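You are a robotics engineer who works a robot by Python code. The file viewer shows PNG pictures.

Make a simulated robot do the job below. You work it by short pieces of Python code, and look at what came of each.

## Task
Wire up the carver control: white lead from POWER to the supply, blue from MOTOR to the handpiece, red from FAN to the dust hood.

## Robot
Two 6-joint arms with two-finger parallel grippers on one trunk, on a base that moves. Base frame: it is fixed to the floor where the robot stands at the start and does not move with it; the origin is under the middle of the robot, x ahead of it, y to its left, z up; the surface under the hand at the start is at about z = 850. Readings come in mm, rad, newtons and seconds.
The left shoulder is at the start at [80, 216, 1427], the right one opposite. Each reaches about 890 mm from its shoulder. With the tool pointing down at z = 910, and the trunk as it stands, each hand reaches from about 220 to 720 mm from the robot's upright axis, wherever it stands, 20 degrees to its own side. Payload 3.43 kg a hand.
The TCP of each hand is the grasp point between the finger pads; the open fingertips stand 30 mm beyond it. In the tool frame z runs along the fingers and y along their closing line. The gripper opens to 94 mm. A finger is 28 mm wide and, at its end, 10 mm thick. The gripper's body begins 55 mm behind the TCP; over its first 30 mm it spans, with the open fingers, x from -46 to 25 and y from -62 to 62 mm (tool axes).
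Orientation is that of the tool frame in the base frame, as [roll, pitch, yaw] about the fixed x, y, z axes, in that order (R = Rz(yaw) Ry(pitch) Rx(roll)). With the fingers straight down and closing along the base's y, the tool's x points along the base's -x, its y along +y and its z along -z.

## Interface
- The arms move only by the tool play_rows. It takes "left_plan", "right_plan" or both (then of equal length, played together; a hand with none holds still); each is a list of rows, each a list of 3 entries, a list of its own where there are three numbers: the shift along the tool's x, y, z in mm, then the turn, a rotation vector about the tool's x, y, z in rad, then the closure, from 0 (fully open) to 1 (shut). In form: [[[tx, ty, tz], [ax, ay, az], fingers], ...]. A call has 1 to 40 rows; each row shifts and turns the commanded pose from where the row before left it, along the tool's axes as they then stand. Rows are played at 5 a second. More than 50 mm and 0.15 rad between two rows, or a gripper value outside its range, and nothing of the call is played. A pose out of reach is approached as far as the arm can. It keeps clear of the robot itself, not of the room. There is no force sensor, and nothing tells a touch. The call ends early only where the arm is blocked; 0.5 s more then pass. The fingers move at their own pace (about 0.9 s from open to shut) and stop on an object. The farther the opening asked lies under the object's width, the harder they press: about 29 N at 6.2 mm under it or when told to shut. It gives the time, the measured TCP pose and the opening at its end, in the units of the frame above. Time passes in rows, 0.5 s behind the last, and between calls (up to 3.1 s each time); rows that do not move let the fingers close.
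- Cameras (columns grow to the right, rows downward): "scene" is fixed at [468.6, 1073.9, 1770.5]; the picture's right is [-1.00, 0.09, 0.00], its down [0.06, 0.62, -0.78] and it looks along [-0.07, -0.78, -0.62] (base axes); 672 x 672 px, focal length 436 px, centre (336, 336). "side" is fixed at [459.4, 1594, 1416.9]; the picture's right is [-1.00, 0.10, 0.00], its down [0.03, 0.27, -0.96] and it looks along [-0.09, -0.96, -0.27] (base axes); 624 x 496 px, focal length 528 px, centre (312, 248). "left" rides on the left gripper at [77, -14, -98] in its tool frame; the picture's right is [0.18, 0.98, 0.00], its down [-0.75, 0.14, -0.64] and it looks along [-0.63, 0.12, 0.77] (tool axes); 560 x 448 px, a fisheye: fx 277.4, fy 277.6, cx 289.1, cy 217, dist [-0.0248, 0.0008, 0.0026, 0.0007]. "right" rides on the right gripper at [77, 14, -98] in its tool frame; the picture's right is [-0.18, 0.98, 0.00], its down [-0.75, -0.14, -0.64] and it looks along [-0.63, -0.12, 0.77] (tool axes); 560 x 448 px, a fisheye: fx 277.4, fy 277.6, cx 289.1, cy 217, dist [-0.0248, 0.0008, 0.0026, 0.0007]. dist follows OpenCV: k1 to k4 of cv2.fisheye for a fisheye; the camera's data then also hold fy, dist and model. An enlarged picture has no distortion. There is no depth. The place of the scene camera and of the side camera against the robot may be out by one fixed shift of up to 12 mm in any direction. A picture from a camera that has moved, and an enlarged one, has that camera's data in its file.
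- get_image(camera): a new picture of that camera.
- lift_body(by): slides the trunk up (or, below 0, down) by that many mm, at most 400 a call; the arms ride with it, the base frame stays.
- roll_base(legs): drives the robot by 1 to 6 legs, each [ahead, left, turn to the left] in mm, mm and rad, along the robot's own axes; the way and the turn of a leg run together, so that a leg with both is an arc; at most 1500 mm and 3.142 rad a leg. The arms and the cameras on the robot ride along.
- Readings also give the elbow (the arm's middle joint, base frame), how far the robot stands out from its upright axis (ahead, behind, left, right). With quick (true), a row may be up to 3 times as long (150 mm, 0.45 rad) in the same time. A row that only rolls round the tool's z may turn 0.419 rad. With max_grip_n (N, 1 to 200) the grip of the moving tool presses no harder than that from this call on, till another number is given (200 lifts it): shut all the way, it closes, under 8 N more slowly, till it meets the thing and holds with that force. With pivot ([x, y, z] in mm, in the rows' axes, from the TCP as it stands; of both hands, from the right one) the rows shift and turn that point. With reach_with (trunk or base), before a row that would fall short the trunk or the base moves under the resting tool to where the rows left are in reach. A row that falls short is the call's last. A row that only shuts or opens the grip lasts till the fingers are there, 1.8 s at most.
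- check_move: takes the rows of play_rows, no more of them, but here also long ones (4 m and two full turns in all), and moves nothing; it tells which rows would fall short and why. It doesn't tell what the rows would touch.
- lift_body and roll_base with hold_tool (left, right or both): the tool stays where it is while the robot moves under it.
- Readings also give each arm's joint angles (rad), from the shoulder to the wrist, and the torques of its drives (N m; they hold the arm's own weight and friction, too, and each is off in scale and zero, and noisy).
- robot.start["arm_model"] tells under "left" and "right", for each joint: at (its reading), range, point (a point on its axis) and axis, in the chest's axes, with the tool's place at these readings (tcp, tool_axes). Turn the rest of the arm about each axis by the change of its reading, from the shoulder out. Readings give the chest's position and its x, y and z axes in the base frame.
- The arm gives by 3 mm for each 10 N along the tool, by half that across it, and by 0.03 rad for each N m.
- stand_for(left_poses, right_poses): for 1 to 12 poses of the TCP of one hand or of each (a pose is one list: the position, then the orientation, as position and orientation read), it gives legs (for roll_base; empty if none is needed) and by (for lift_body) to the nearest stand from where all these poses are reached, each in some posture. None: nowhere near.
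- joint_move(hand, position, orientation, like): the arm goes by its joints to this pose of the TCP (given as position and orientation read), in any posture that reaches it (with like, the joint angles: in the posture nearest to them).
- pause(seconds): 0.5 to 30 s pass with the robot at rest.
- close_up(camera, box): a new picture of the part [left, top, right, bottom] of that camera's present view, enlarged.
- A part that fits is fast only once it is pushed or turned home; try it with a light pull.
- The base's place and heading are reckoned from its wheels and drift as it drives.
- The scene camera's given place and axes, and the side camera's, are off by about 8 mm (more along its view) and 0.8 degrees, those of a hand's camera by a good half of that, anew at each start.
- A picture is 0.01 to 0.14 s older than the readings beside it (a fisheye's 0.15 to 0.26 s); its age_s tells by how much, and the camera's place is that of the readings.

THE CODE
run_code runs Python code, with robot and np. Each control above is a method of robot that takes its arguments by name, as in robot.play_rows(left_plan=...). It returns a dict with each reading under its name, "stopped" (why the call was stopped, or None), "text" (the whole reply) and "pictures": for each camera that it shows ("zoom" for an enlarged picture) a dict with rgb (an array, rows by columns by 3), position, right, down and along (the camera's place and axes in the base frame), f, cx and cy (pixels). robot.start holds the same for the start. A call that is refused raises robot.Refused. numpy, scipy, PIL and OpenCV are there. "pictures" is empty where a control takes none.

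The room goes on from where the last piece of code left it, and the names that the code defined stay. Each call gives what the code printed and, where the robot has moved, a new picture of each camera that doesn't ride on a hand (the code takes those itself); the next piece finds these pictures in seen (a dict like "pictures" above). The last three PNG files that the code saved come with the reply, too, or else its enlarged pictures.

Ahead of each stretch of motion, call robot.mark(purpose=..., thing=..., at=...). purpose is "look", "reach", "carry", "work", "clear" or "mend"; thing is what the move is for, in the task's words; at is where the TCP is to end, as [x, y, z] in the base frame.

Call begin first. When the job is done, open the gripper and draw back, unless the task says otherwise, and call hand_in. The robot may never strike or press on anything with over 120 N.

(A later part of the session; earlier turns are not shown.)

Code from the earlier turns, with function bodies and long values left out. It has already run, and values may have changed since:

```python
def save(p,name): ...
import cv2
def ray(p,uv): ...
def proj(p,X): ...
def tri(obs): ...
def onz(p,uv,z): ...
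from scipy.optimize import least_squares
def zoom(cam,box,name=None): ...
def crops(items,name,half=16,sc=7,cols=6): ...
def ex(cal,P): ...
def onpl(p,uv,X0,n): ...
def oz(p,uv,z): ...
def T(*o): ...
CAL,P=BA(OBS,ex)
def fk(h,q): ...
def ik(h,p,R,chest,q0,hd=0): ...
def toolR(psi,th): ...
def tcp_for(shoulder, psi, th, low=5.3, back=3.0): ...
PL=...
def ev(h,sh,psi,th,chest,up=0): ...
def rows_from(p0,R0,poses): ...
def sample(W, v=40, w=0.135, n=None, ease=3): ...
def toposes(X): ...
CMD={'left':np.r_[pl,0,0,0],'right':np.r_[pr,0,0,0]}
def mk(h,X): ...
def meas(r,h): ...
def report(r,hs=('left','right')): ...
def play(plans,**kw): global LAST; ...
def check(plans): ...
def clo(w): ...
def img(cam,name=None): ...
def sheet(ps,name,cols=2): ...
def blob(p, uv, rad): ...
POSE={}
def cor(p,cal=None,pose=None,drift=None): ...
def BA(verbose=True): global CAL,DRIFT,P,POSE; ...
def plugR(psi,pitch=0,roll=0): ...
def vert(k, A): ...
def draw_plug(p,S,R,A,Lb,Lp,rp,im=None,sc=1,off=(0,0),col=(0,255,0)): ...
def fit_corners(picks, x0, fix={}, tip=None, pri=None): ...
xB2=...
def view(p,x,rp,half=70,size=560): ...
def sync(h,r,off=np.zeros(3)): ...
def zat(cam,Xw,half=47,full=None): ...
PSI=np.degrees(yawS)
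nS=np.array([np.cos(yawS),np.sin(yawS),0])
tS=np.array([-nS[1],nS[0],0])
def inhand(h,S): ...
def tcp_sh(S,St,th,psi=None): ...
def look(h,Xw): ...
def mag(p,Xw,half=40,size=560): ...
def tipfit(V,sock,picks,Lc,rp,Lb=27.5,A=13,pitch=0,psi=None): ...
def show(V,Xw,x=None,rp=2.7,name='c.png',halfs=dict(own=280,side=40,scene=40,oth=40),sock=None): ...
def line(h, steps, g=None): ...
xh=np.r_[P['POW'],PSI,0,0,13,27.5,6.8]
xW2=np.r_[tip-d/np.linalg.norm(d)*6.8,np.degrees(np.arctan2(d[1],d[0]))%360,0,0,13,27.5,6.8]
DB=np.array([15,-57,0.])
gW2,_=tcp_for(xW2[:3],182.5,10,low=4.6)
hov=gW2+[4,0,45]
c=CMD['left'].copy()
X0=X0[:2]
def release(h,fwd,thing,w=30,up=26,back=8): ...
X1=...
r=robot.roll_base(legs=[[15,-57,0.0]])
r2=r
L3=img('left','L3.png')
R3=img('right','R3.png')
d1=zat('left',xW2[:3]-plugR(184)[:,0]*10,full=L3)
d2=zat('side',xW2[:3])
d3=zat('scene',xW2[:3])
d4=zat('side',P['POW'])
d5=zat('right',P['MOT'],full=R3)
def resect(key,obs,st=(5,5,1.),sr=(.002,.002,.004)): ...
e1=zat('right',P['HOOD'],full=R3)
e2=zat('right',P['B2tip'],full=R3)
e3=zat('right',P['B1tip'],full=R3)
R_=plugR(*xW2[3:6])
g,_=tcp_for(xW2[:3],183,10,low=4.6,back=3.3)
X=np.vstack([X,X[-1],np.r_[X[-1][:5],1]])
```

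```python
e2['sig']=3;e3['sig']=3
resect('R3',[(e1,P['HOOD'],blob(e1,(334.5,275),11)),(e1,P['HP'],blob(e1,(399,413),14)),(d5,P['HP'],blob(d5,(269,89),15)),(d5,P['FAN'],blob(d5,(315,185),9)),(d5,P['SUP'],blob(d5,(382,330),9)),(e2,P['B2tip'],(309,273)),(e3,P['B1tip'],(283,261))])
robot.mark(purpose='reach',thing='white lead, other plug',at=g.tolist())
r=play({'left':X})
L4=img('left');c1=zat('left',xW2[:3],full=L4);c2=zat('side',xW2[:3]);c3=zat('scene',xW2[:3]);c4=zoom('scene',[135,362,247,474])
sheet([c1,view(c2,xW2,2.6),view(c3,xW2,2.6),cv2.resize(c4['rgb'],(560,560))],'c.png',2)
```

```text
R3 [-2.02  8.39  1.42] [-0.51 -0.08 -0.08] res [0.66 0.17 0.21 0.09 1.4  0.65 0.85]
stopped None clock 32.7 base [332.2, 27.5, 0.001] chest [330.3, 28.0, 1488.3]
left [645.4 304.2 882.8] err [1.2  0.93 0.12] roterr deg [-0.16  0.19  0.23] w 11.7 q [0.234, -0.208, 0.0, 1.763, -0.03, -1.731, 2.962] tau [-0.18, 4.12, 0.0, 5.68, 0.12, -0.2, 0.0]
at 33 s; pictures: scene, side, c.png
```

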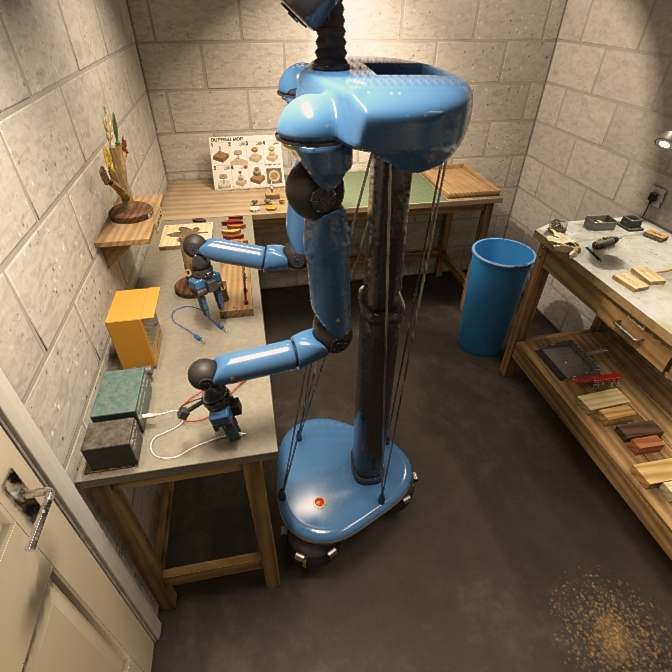

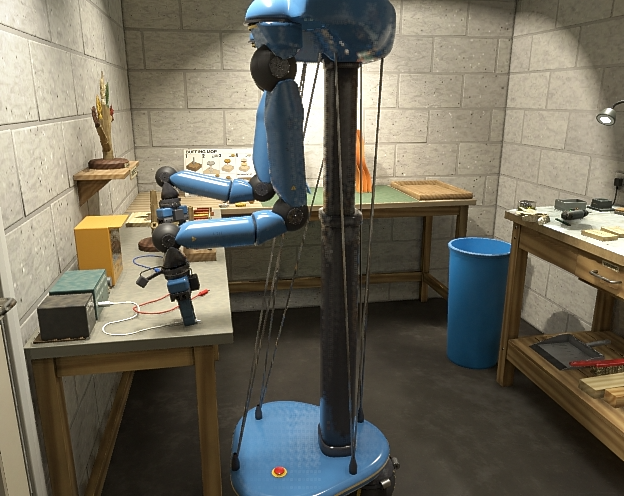

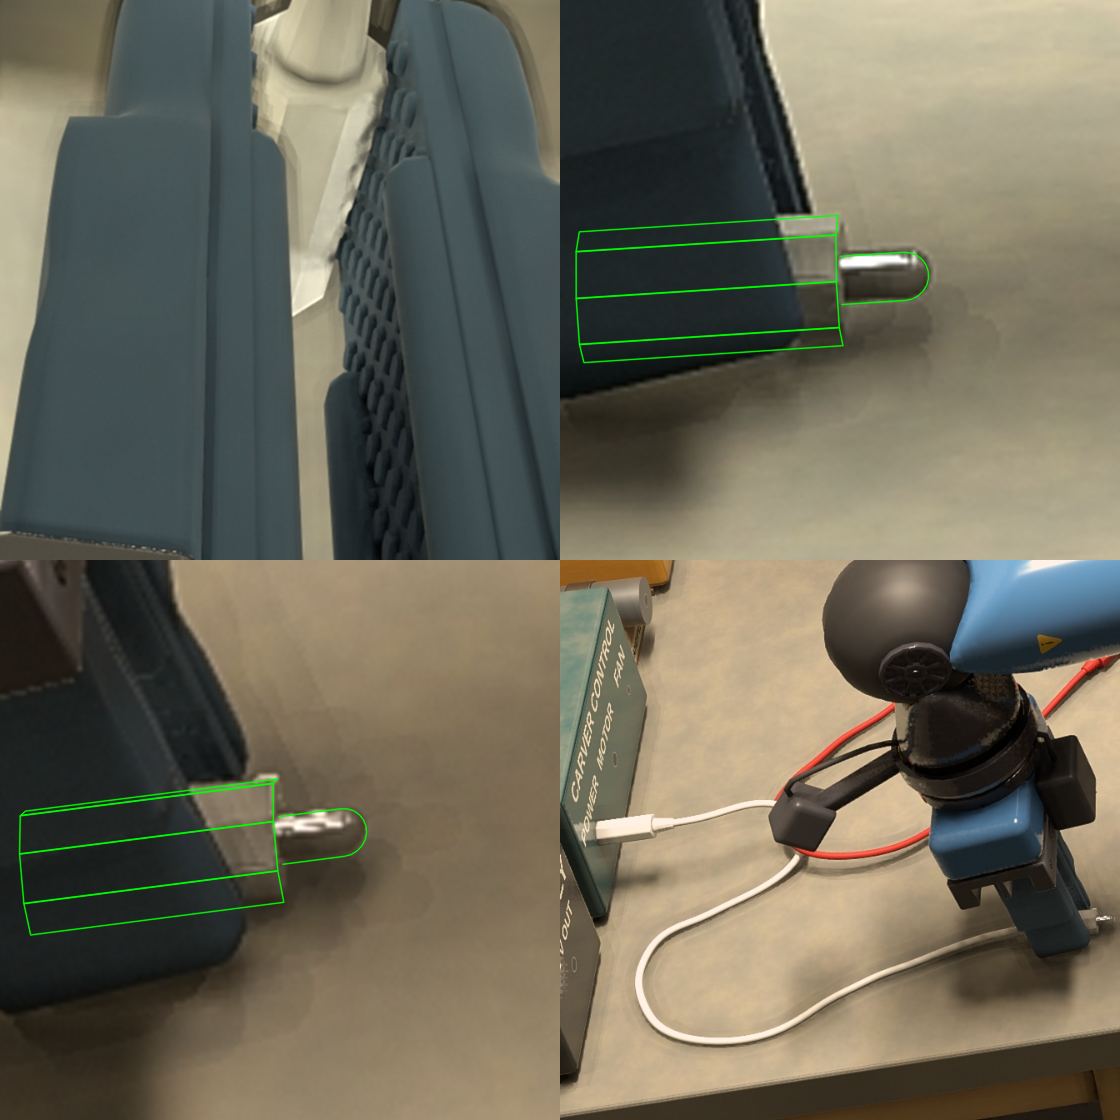

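```python
St=inhand('left',xW2[:3]);print(St)
pre=tcp_sh(P['SUP']-nS*13.8+[0,0,.5],St,10);print(pre)
c=CMD['left']
X=sample([c,[645,315,910,173,10,1],[690,425,932,95,10,1],[785,362,922,18,10,1],[*pre,PSI,10,1]],w=0.14)
print(len(X));check({'left':X})
robot.mark(purpose='carry',thing='white lead plug to the supply',at=pre.tolist())
r=play({'left':X})
V=look('left',P['SUP']-nS*7);show(V,P['SUP']-nS*7,sock='SUP',rp=2.6)
print(V['oth']['position'],R3['position'])
```

```text
[-17.2    0.    30.83]
[839.2  328.89 916.86]
25
every row is in reach
stopped None clock 38.2 base [332.2, 27.5, 0.001] chest [330.3, 27.9, 1488.3]
left [841.9 328.9 915.8] err [ 2.7   0.01 -1.06] roterr deg [-0.48 -0.13  0.03] w 11.7 q [0.215, 0.131, 0.0, 1.508, 0.028, -1.463, -0.12] tau [-0.67, 10.7, -0.07, 7.07, 0.05, 0.26, 0.09]
[ 789.7 -255.4 1042.6] [ 791.  -261.7 1040.7]
at 38 s; pictures: scene, side, own.png, c.png
```

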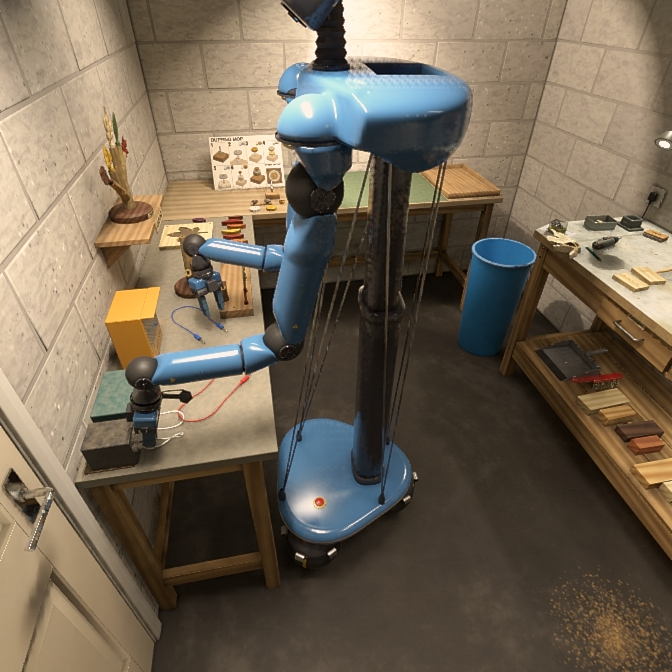

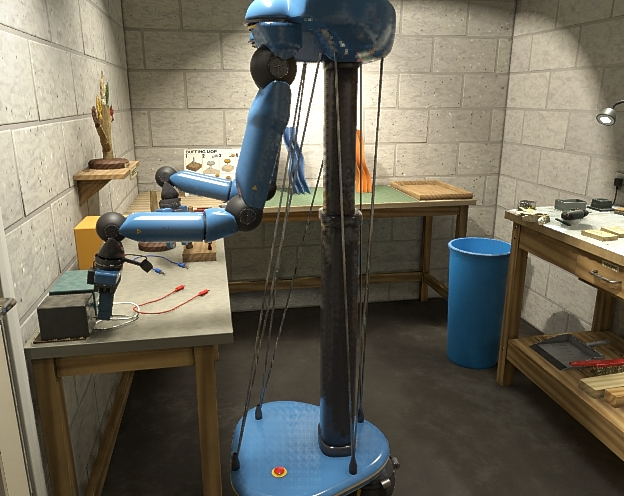

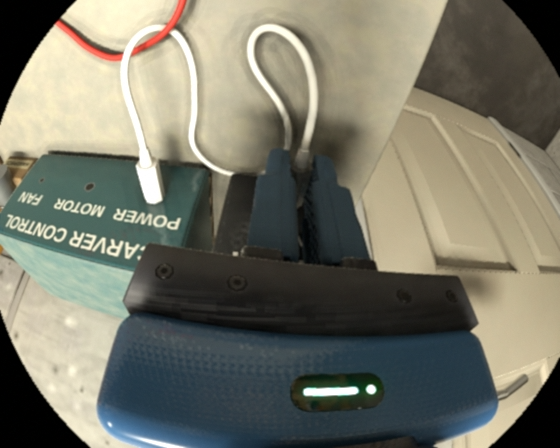

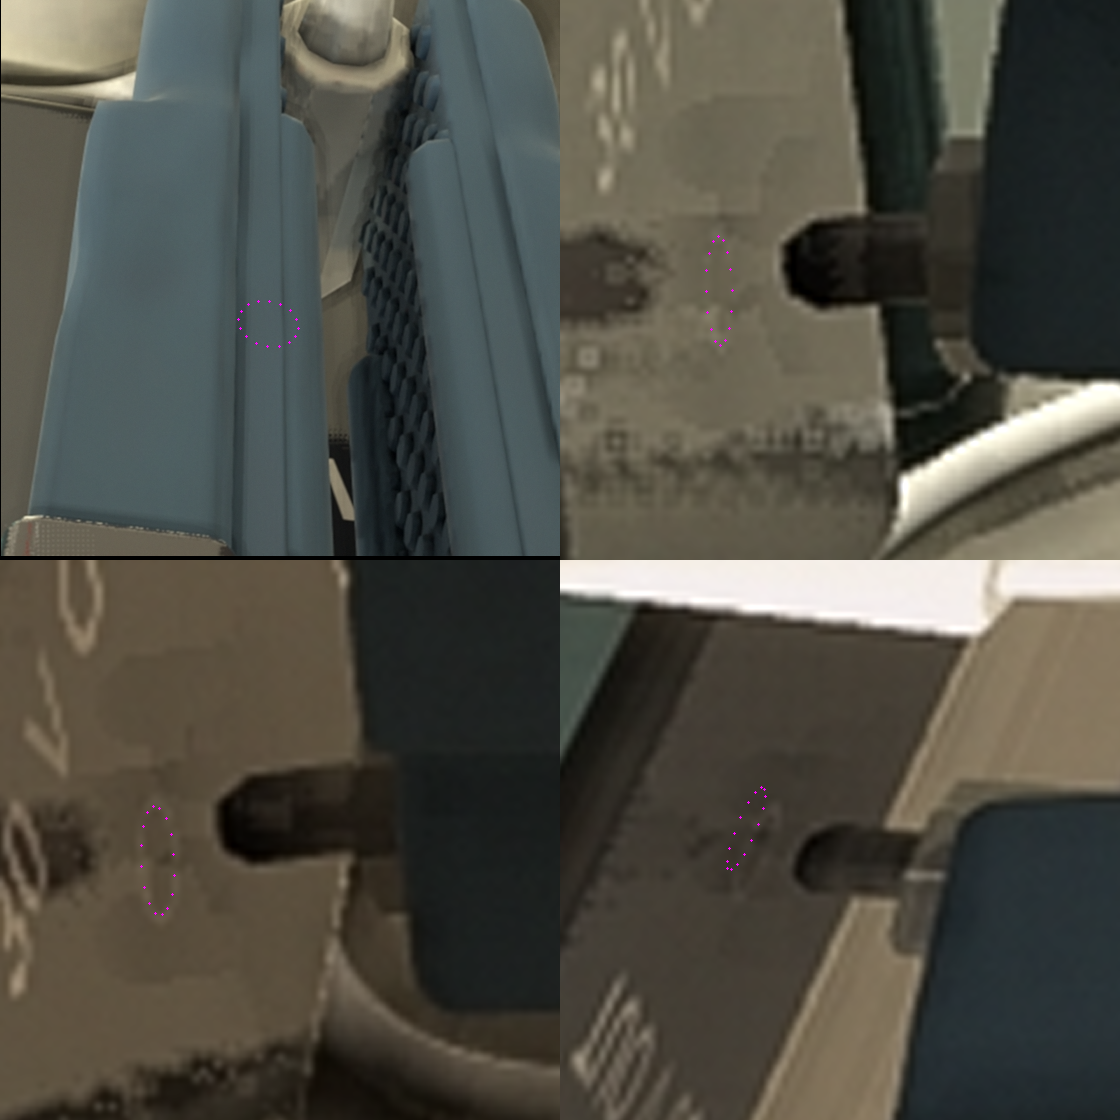

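```python
def refix(p,key,socks,base=None):
    if base is not None:
        for k in('position','right','down','along'): p[k]=base[k]
        p.pop('B',None);p['pose']=base['pose']
    q=cor(p);obs=[]
    for n in socks:
        c=proj(q,P[n])
        if not(15<c[0]<545 and 15<c[1]<545): continue
        rp={'FAN':2.5,'HOOD':2.5}.get(n,3.9)
        rad=np.linalg.norm(proj(q,P[n]+[0,0,rp])-c)*1.25+2.5
        uv=blob(p,c,rad);obs.append((p,P[n],uv));print(n,c,uv,round(rad,1))
    return obs
obs=refix(V['oth'],'R3b',['HP','FAN','MOT'],base=d5)
crops([(p,uv) for p,X_,uv in obs],'c0.png',half=20,sc=6,cols=3)
x=tipfit(V,'SUP',dict(side=(267,262),scene=(261,259)),6.8,2.6)
show(V,P['SUP']-nS*7,x,2.6,sock='SUP')
```

```text
FAN [263.49  83.26] (np.float64(265.6), np.float64(84.29)) 10.7
MOT [287.72 135.24] (np.float64(287.56), np.float64(126.23)) 14.2
tip centre [869.4  330.24 889.77] res [0. 0.] gap 3.3030133703195994 left -1.3512948787430075 up 0.7942735386578761
at 38 s; pictures: c0.png, c.png
```

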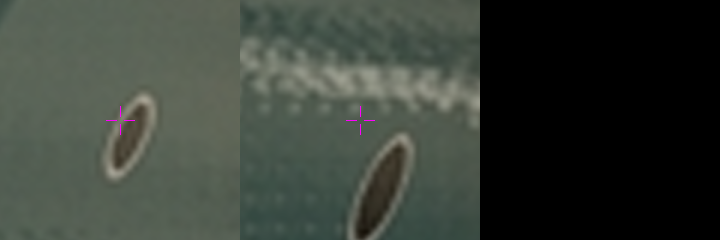

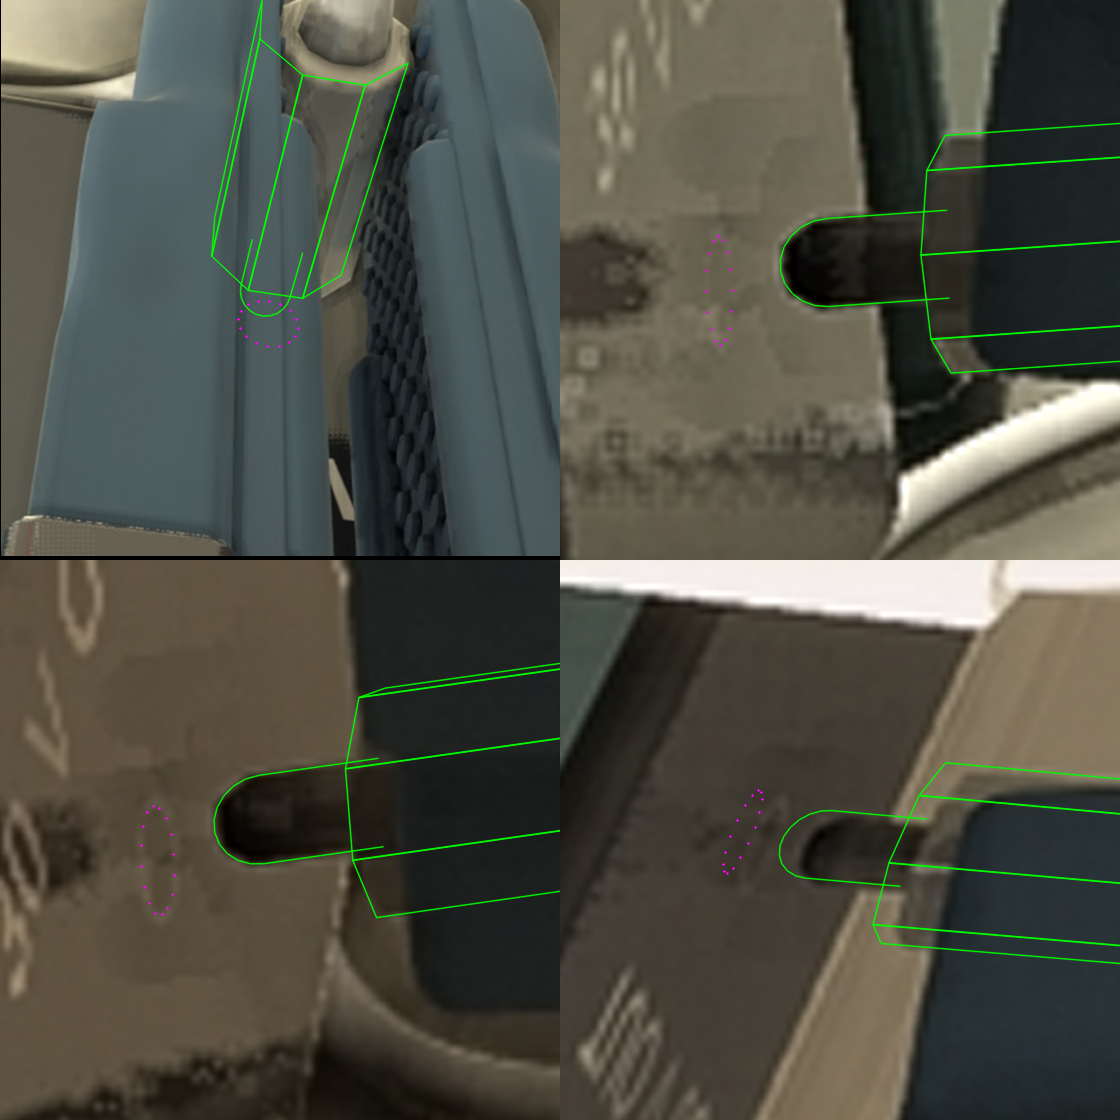

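```python
p=V['oth'];resect('R3b',[(p,P['FAN'],blob(p,(267.2,86.9),10)),(p,P['MOT'],blob(p,(291,137.6),12))],st=(3,3,1),sr=(.01,.004,.004))
x=tipfit(V,'SUP',dict(side=(267,262),scene=(261,259),oth=(281,296)),6.8,2.6)
e=x[:3]-P['SUP'];D=-(e@nS);l,u=-(e@tS),-e[2];print(D,l,u)
X=line('left',[(a,l,u) for a in (1.2,3,6,9.5,13,D+4,D+7.5,D+10.8)])
robot.mark(purpose='work',thing='white lead plug into the supply',at=(CMD['left'][:3]+nS*D).tolist())
r=play({'left':X})
V=look('left',P['SUP']-nS*3)
xh=np.r_[P['SUP'],PSI,0,0,13,27.5,6.8];show(V,P['SUP']-nS*3,xh,2.6,sock='SUP')
```

```text
R3b [-0.57  2.75  0.15] [-0.24 -0.02  0.  ] res [0.78 0.81]
tip centre [868.88 331.15 890.44] res [0.31 0.3  0.28] gap 3.733512739182079 left -0.39564304535909 up 1.4583708721967241
  without side [ 3.85 -0.54  1.61]
  without scene [3.78 0.26 1.38]
  without oth [ 3.3  -1.35  0.79]
13.133512739182027 0.3956430453591071 -1.4583708721967241
stopped None clock 40.0 base [332.0, 27.4, 0.003] chest [326.4, 26.0, 1489.0]
left [855.7 331.8 915.8] err [-7.3   0.38  0.4 ] roterr deg [0.03 1.3  0.14] w 11.7 q [0.208, 0.195, 0.0, 1.419, 0.016, -1.464, -0.113] tau [-1.77, 20.98, 0.28, 9.93, 0.46, 3.87, 0.09]
at 40 s; pictures: scene, side, own.png, c.png
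```

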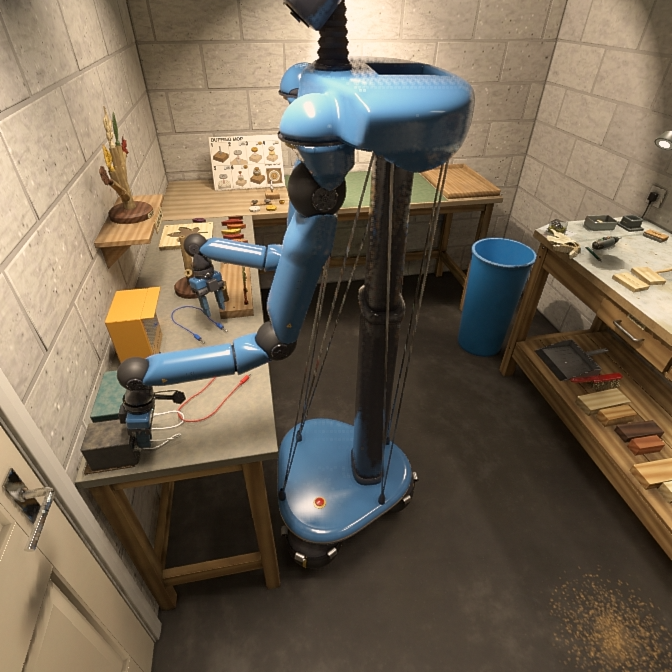

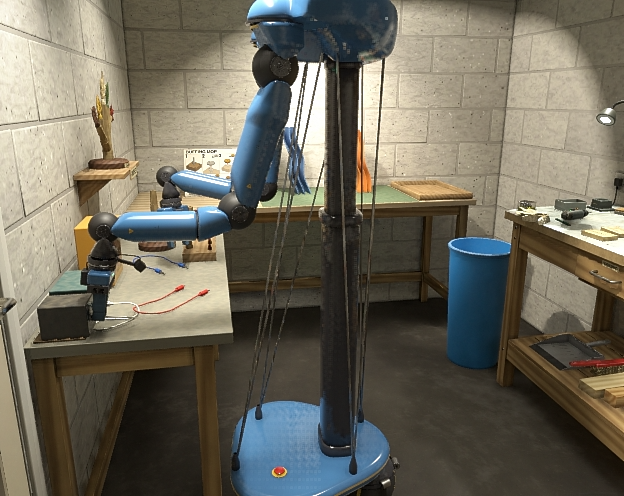

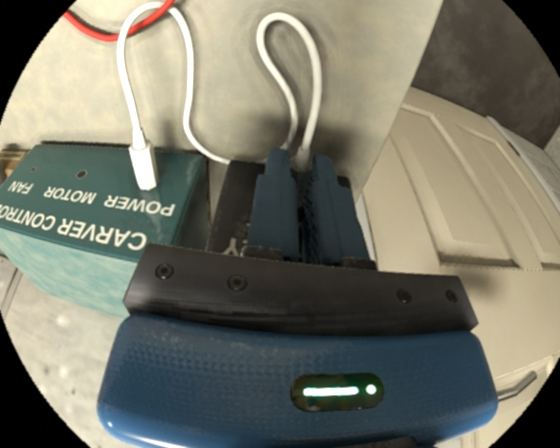

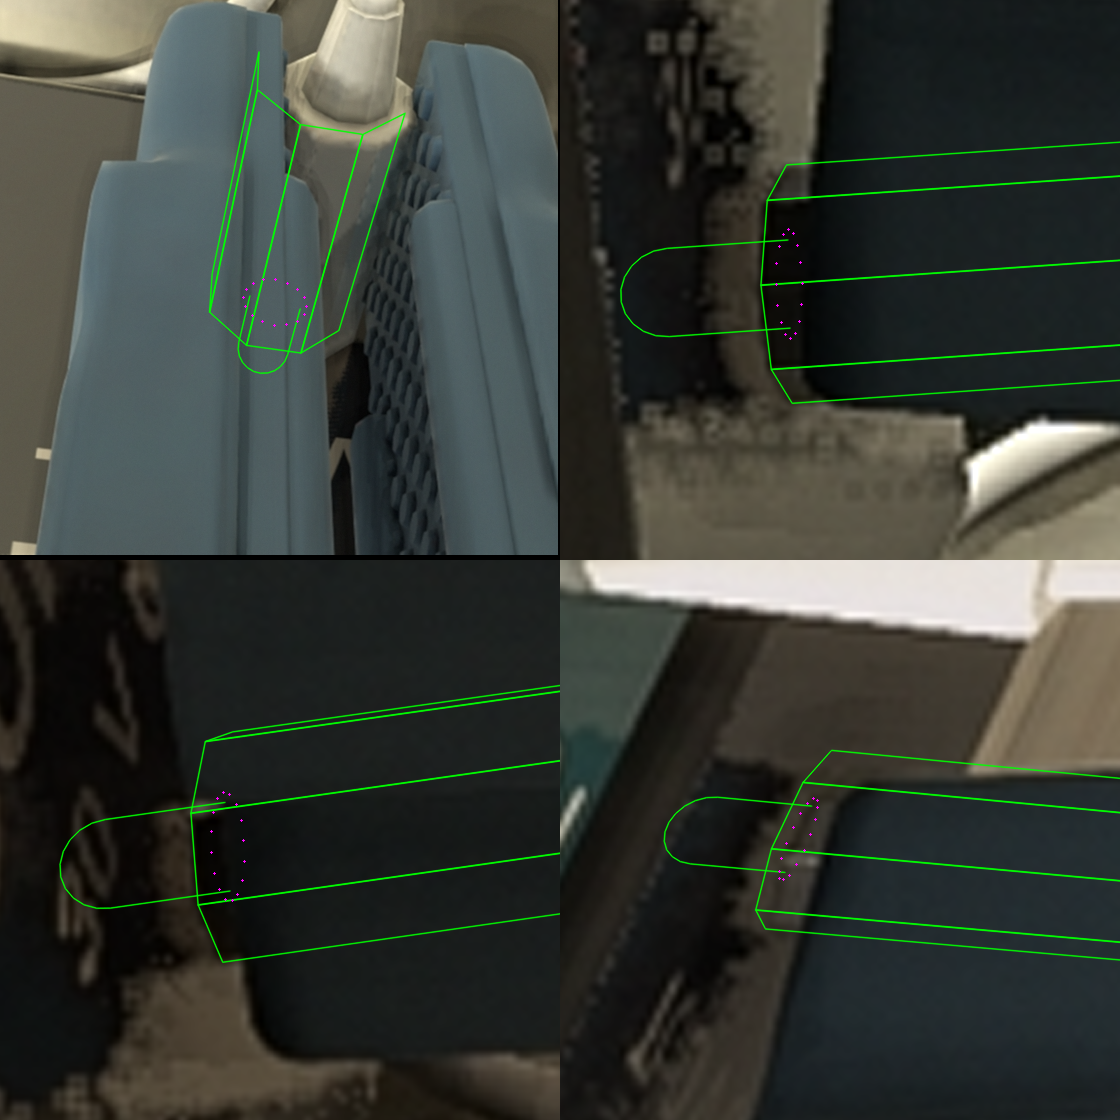

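```python
X=line('left',[(a,0,0) for a in (-5.5,-11,-15)])
robot.mark(purpose='work',thing='white lead plug, light pull at the supply',at=(X[-1][:3]+nS*4).tolist())
r=play({'left':X})
V=look('left',P['SUP']-nS*3);show(V,P['SUP']-nS*3,xh,2.6,sock='SUP')
```

```text
stopped None clock 41.0 base [332.7, 27.5, 0.001] chest [333.2, 27.0, 1488.3]
left [854.3 331.  915. ] err [ 6.24  0.92 -0.4 ] roterr deg [ 0.3  -0.4   0.17] w 11.7 q [0.209, 0.161, 0.0, 1.468, 0.017, -1.443, -0.113] tau [-1.61, 6.41, 0.1, 4.9, 0.34, -1.58, 0.04]
at 41 s; pictures: scene, side, own.png, c.png
```

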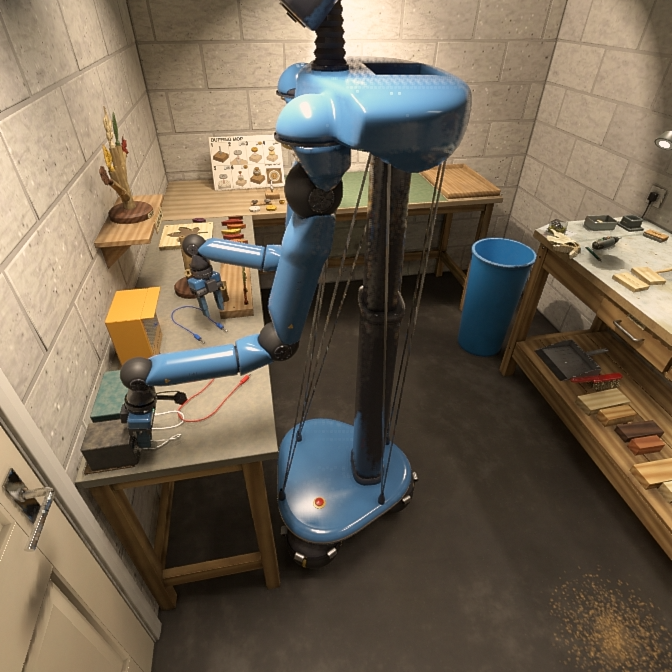

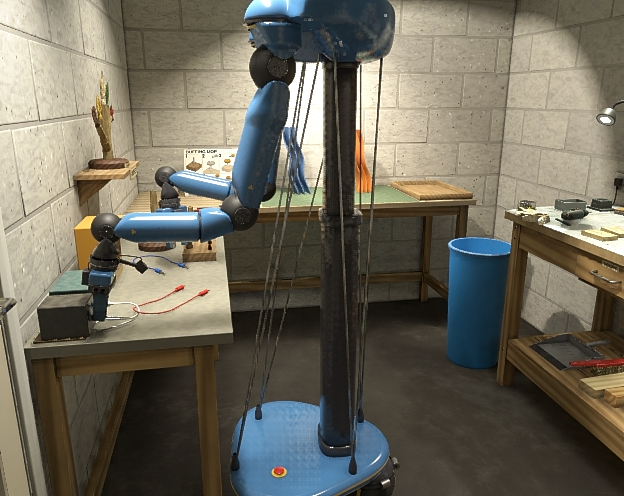

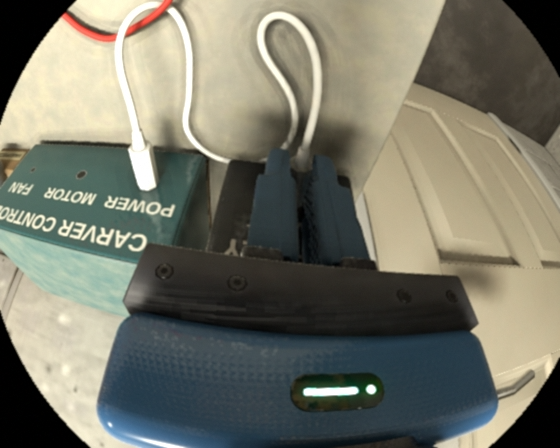

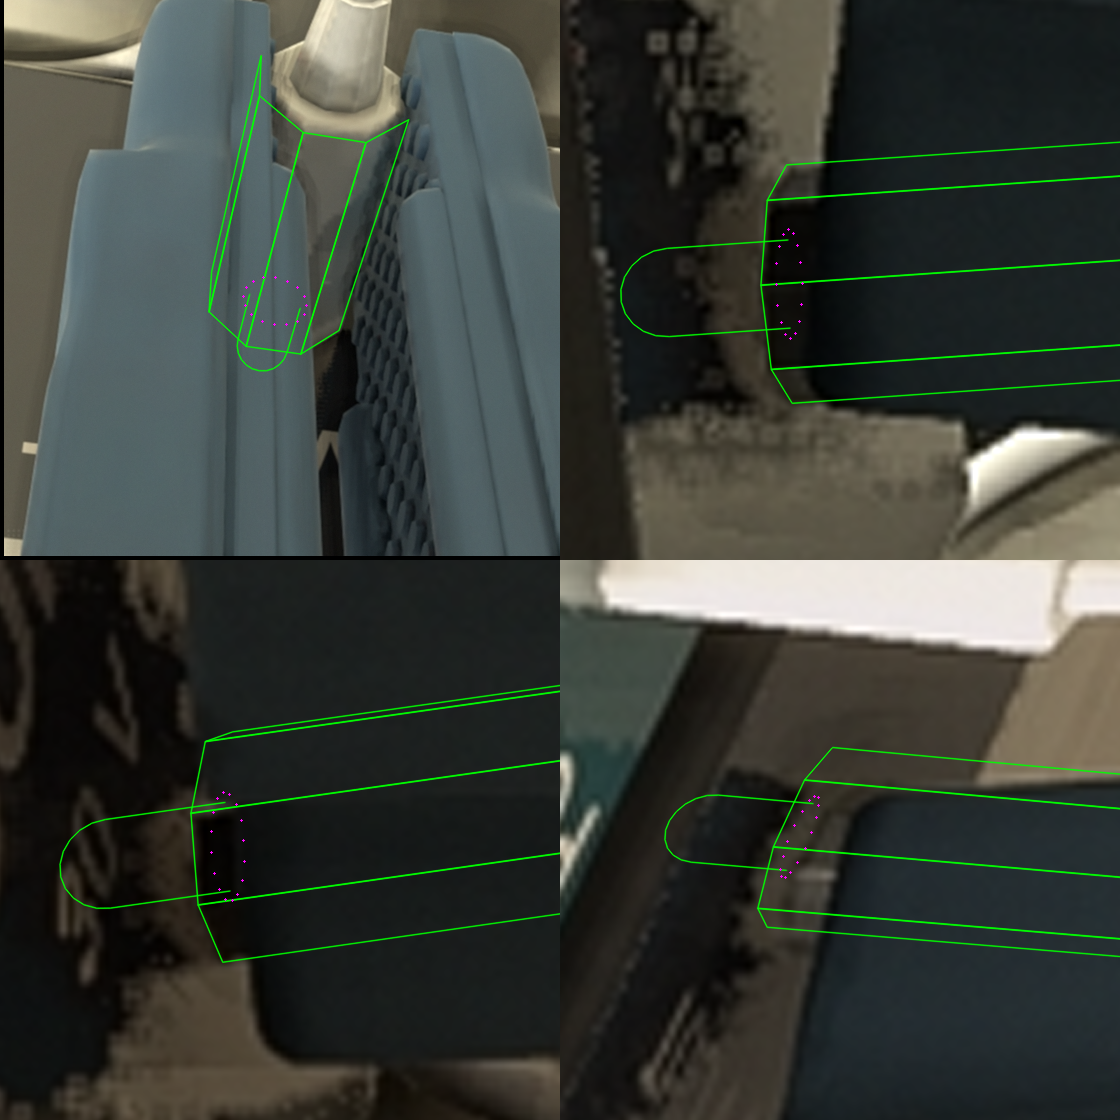

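```python
r=release('left',4.5,'white lead plug at the supply');r3=r;report(r,['right'])
R4=img('right');e1=zat('right',P['HOOD'],full=R4);e2=zat('right',xB2[:3],full=R4);e3=zat('right',PL['B1'][0],full=R4)
for p in(e1,e2,e3): p['pose']='R4'
POSE['R4']=np.zeros(6)
for p,ns in((e1,['HOOD','HP','FAN','MOT']),(e2,['B2tip']),(e3,['B1tip'])):
    for n in ns: print(n,proj(cor(p),P[n]))
sheet([e1,draw_plug(e2,xB2[:3],plugR(xB2[3]),13,27.5,30.2,3.1),e3],'c.png',3)
```

```text
stopped None clock 42.8 base [332.3, 27.5, 0.001] chest [330.0, 26.4, 1487.9]
left [846.6 330.4 940.3] err [ 2.02  0.63 -1.1 ] roterr deg [-0.26 -0.05  0.13] w 30.0 q [0.215, 0.145, 0.0, 1.564, 0.024, -1.536, -0.117] tau [0.25, 11.51, -0.15, 6.61, -0.07, 0.04, 0.04]
stopped None clock 42.8 base [332.3, 27.5, 0.001] chest [330.0, 26.4, 1487.9]
right [ 741.4 -174.5  960.4] err [-0.46 -2.04  0.29] roterr deg [ 0.23 -0.15  0.1 ] w 45.9 q [0.038, -0.002, 0.0, 1.803, 0.143, -1.911, -2.269] tau [-2.05, 8.15, -1.8, 9.35, 0.16, -0.4, 0.09]
HOOD [346.87 293.01]
HP [408.58 426.76]
FAN [448.62 512.32]
MOT [469.69 557.95]
B2tip [375.14 442.65]
B1tip [310.03 469.14]
at 43 s; pictures: scene, side, c.png
```

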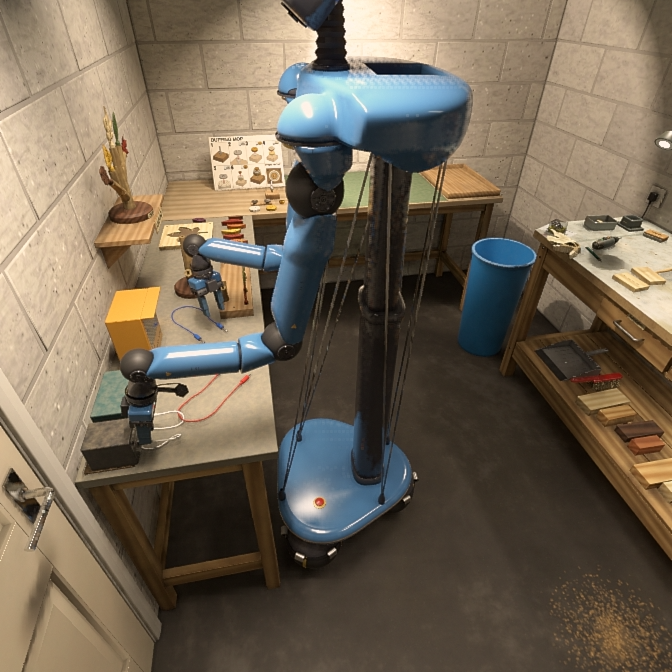

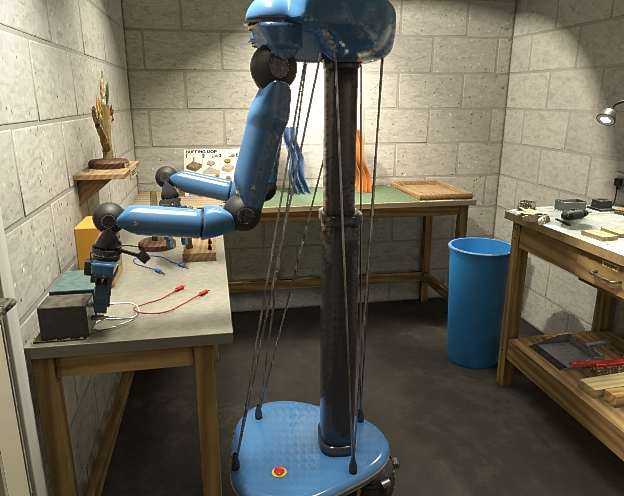

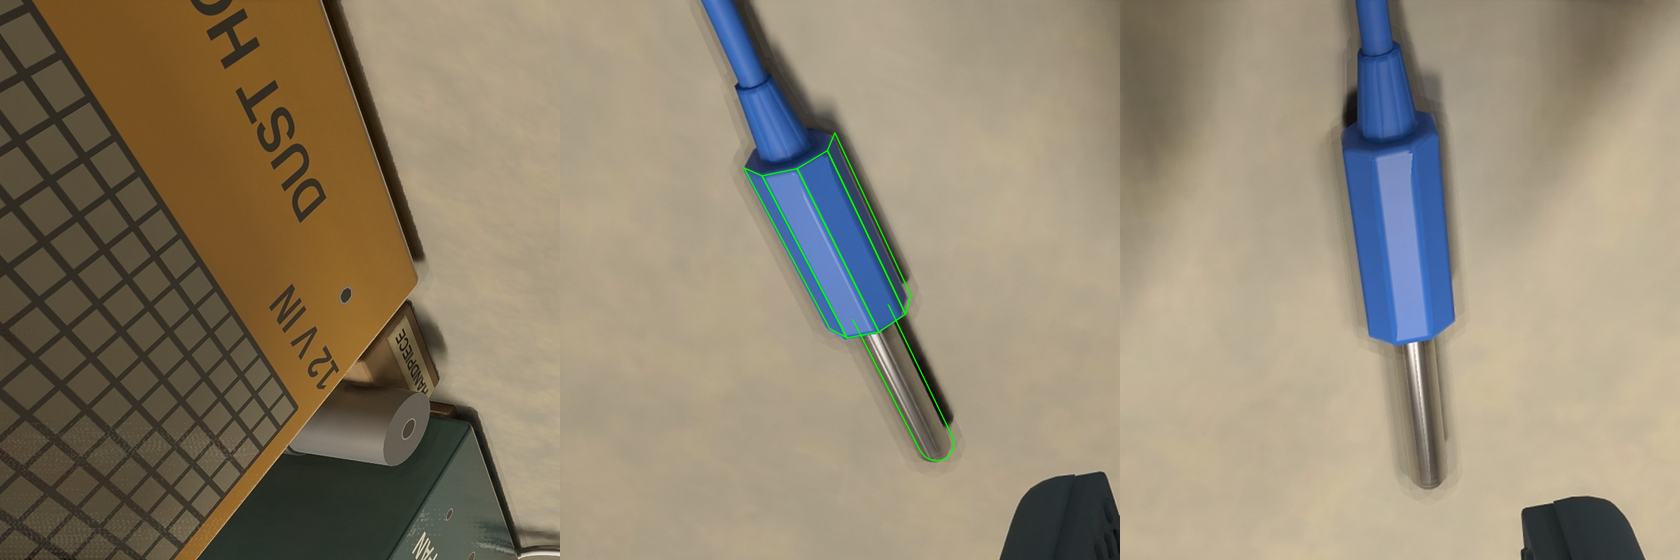

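```python
e2['sig']=2.5;e3['sig']=2.5
resect('R4',[(e1,P['HOOD'],blob(e1,(346,295.5),11)),(e1,P['HP'],blob(e1,(408,429),14)),(e1,P['FAN'],blob(e1,(448.5,514),8.5)),(e2,P['B2tip'],(373,443)),(e3,P['B1tip'],(308,470))],st=(2,2,1))
sync('right',r3,POSE['R4'][:3]);print(CMD)
gB,_=tcp_for(xB2[:3],129.8,10,low=4.6,back=3.0);hovB=gB+[1.5,-2,24];print(gB)
c=CMD['left']
XL=sample([c,[790,335,958,-15,10,clo(36)],[665,325,962,-110,10,clo(42)]],w=0.14)
XR=sample([CMD['right'],[795,-145,935,129.8,10,clo(38)],[*hovB,129.8,10,clo(34)]],n=len(XL)-4)
XR=np.vstack([[CMD['right']]*4,XR])
print(len(XL));check({'left':XL,'right':XR})
robot.mark(purpose='reach',thing='blue lead plug',at=hovB.tolist())
r=play({'left':XL,'right':XR});r4=r
R5=img('right','R5.png');e2=zat('right',xB2[:3],full=R5);L5=img('left','L5.png')
sheet([draw_plug(e2,xB2[:3],plugR(xB2[3]),13,27.5,30.2,3.1),e2],'c.png',2)
```

```text
R4 [-0.56 -0.04 -0.33] [-0.04  0.02 -0.12] res [0.22 0.32 0.25 0.43 0.27]
{'left': array([844.58, 329.77, 941.4 ,   5.13,  10.  ,   0.68]), 'right': array([ 740.84, -174.54,  960.07,  129.88,   10.  ,    0.51])}
[ 805.37 -138.58  882.79]
17
every row is in reach
stopped None clock 46.8 base [332.3, 27.5, 0.001] chest [330.1, 26.4, 1487.9]
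left [666.2 326.1 962. ] err [1.2 1.1 0. ] roterr deg [-0.18 -0.09 -0.07] w 41.8 q [0.417, -0.173, 0.0, 1.979, 0.138, -1.927, -2.297] tau [-0.23, 5.15, -0.32, 6.48, 0.1, -0.23, 0.13]
right [ 807.4 -141.7  906.1] err [ 0.53 -1.12 -0.69] roterr deg [ 0.21 -0.39  0.11] w 34.0 q [-0.049, 0.18, 0.0, 1.414, 0.143, -1.691, -2.211] tau [-1.91, 10.84, -1.68, 9.45, 0.2, -0.46, 0.12]
at 47 s; pictures: scene, side, R5.png, L5.png, c.png
```

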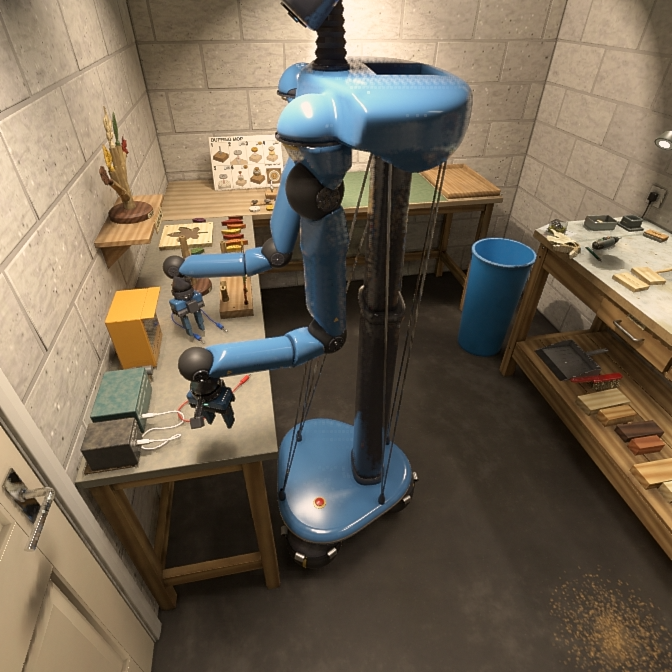

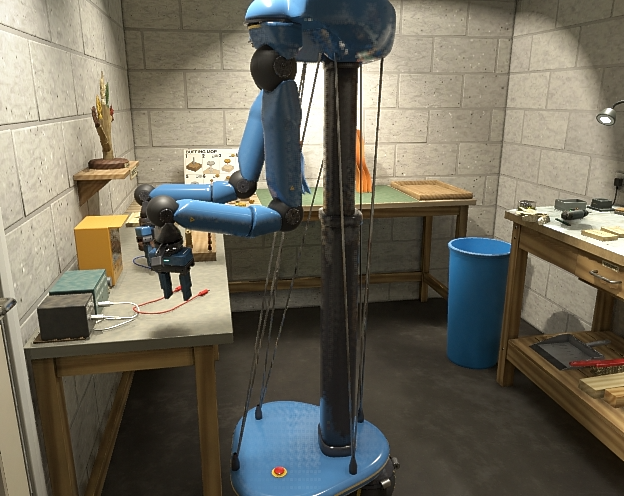

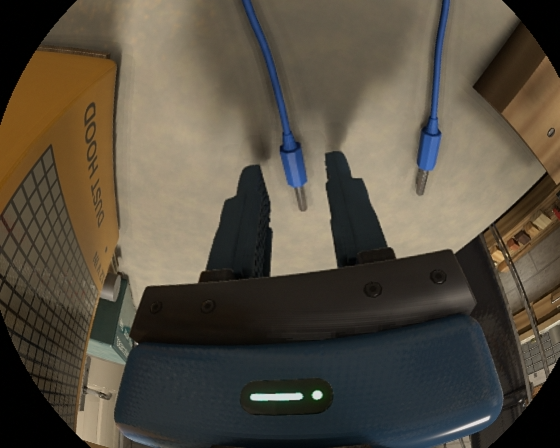

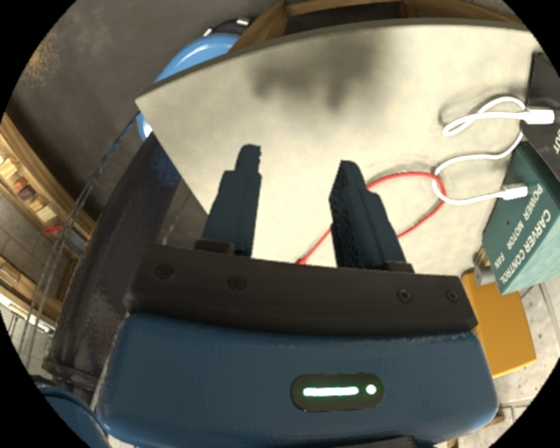

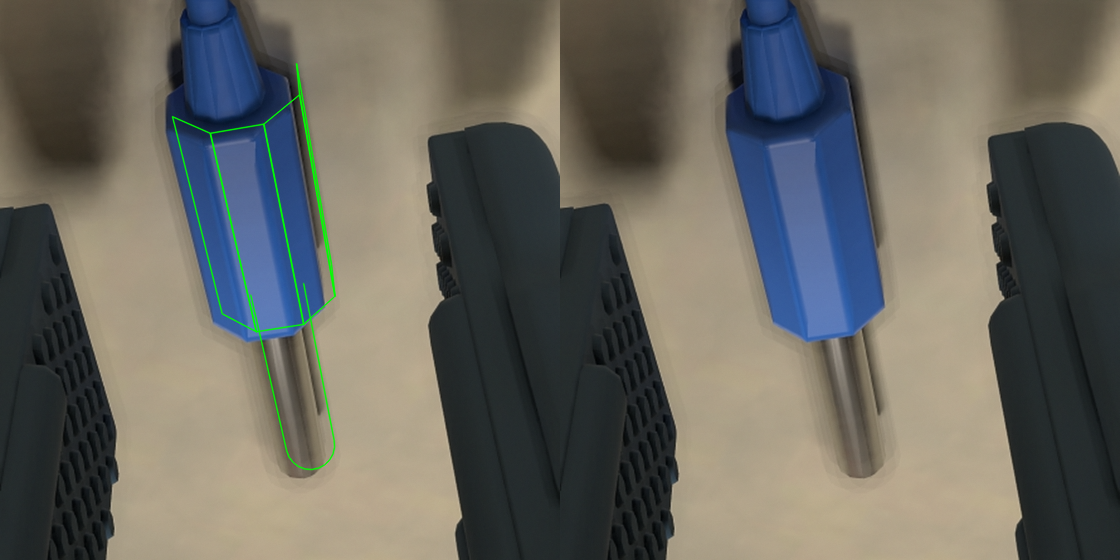

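```python
R_=plugR(xB2[3]);e2['sig']=2
resect('R5',[(e2,xB2[:3]+R_@vert(k,13)-R_[:,0]*27.5*e,uv) for k,e,uv in[(2,0,(247,341)),(1,0,(294,334)),(3,0,(213,323)),(0,0,(325,304)),(2,1,(207,141)),(1,1,(260,133)),(3,1,(166,128))]]+[(e2,xB2[:3]+R_[:,0]*27.1,(301,454))],st=(2,2,.8))
sync('right',r4,POSE['R5'][:3]);print(CMD['right'])
gB,_=tcp_for(xB2[:3],129.8,10,low=5.2,back=3.0)
X=sample([CMD['right'],[*gB,129.8,10,clo(30)]],v=16,ease=2)
X=np.vstack([X,X[-1],np.r_[X[-1][:5],1]])
robot.mark(purpose='reach',thing='blue lead plug',at=gB.tolist())
r=play({'right':X})
c1=zat('right',xB2[:3]);c3=zat('scene',xB2[:3]);xb=np.r_[xB2[:4],0,0,13,27.5,27.1]
sheet([c1,view(c3,xb,3.1)],'c.png',2)
```

```text
R5 [ 0.57 -0.59 -0.35] [-0.04 -0.02  0.5 ] res [0.61 0.74 0.66 1.04 2.08 1.74 0.94 0.45]
[ 807.97 -142.29  905.75  129.91   10.      0.64]
stopped None clock 48.5 base [332.3, 27.5, 0.001] chest [330.1, 26.4, 1487.9]
right [ 806.3 -137.   883.1] err [0.93 1.58 0.91] roterr deg [ 0.14 -0.22 -0.32] w 11.7 q [-0.058, 0.183, 0.0, 1.335, 0.143, -1.618, -2.204] tau [-1.92, 11.23, -1.64, 8.81, 0.19, -0.41, 0.09]
at 49 s; pictures: scene, side, c.png
```

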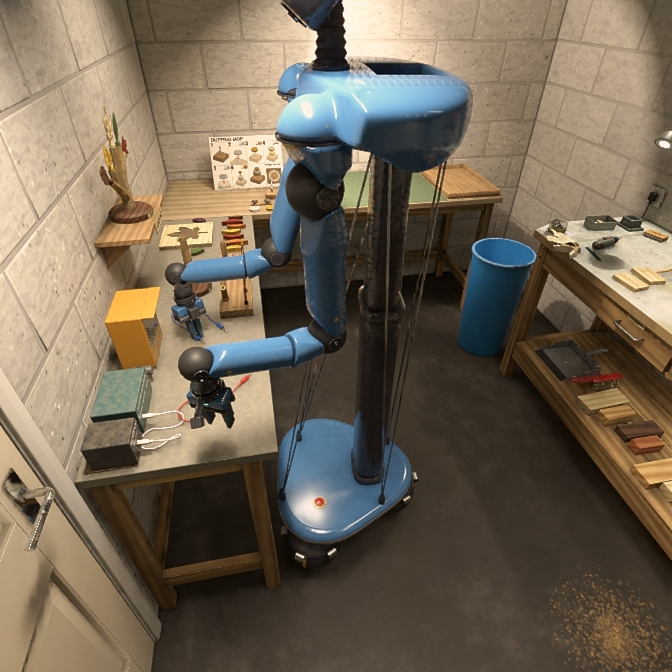

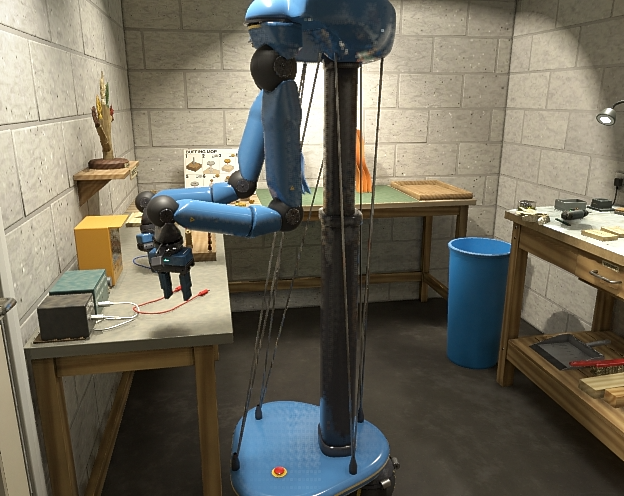

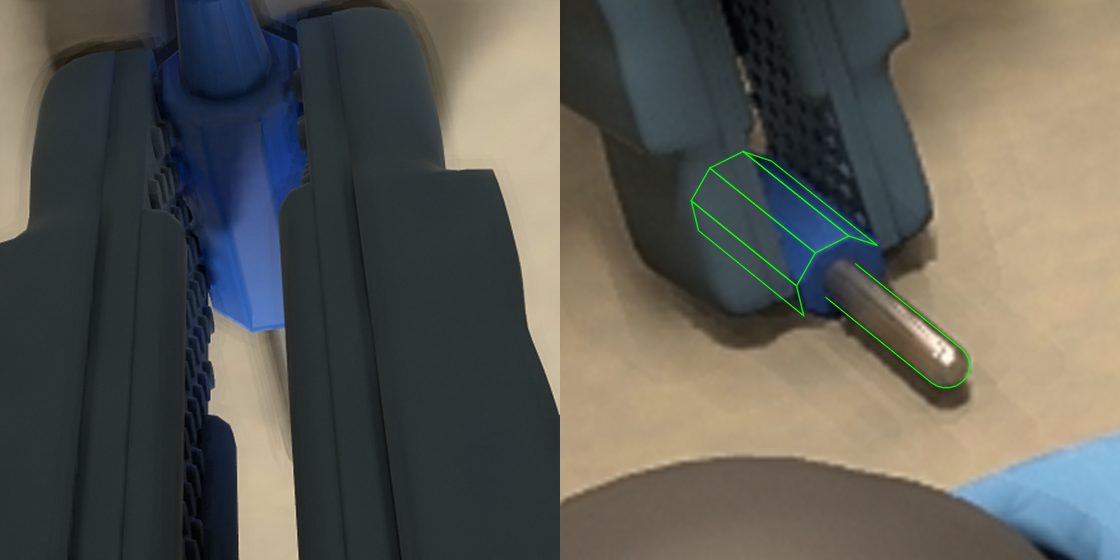

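```python
St=inhand('right',xB2[:3]);print(St)
pre=tcp_sh(P['MOT']-nS*35.2,St,10);print(pre)
c=CMD['right']
X=sample([c,[798,-125,912,124,10,1],[785,20,935,70,10,1],[800,160,925,14,10,1],[*pre,PSI,10,1]],w=0.125,v=30)
print(len(X));check({'right':X})
robot.mark(purpose='carry',thing='blue lead plug to MOTOR',at=pre.tolist())
r=play({'right':X})
HB=dict(own=280,side=60,scene=60,oth=90)
V=look('right',P['MOT']-nS*14);show(V,P['MOT']-nS*14,sock='MOT',rp=3.1,halfs=HB)
```

```text
[-17.01   0.    30.19]
[830.92 185.23 915.76]
21
every row is in reach
stopped None clock 53.2 base [332.3, 27.5, 0.001] chest [330.2, 26.7, 1487.9]
right [831.3 187.4 917.1] err [0.38 2.17 1.34] roterr deg [ 0.32  0.   -0.28] w 11.7 q [-0.77, 0.572, 0.0, 0.848, -0.112, -1.283, 0.707] tau [-1.96, 17.31, -1.69, 9.46, 0.0, -0.18, 0.05]
at 53 s; pictures: scene, side, own.png, c.png
```

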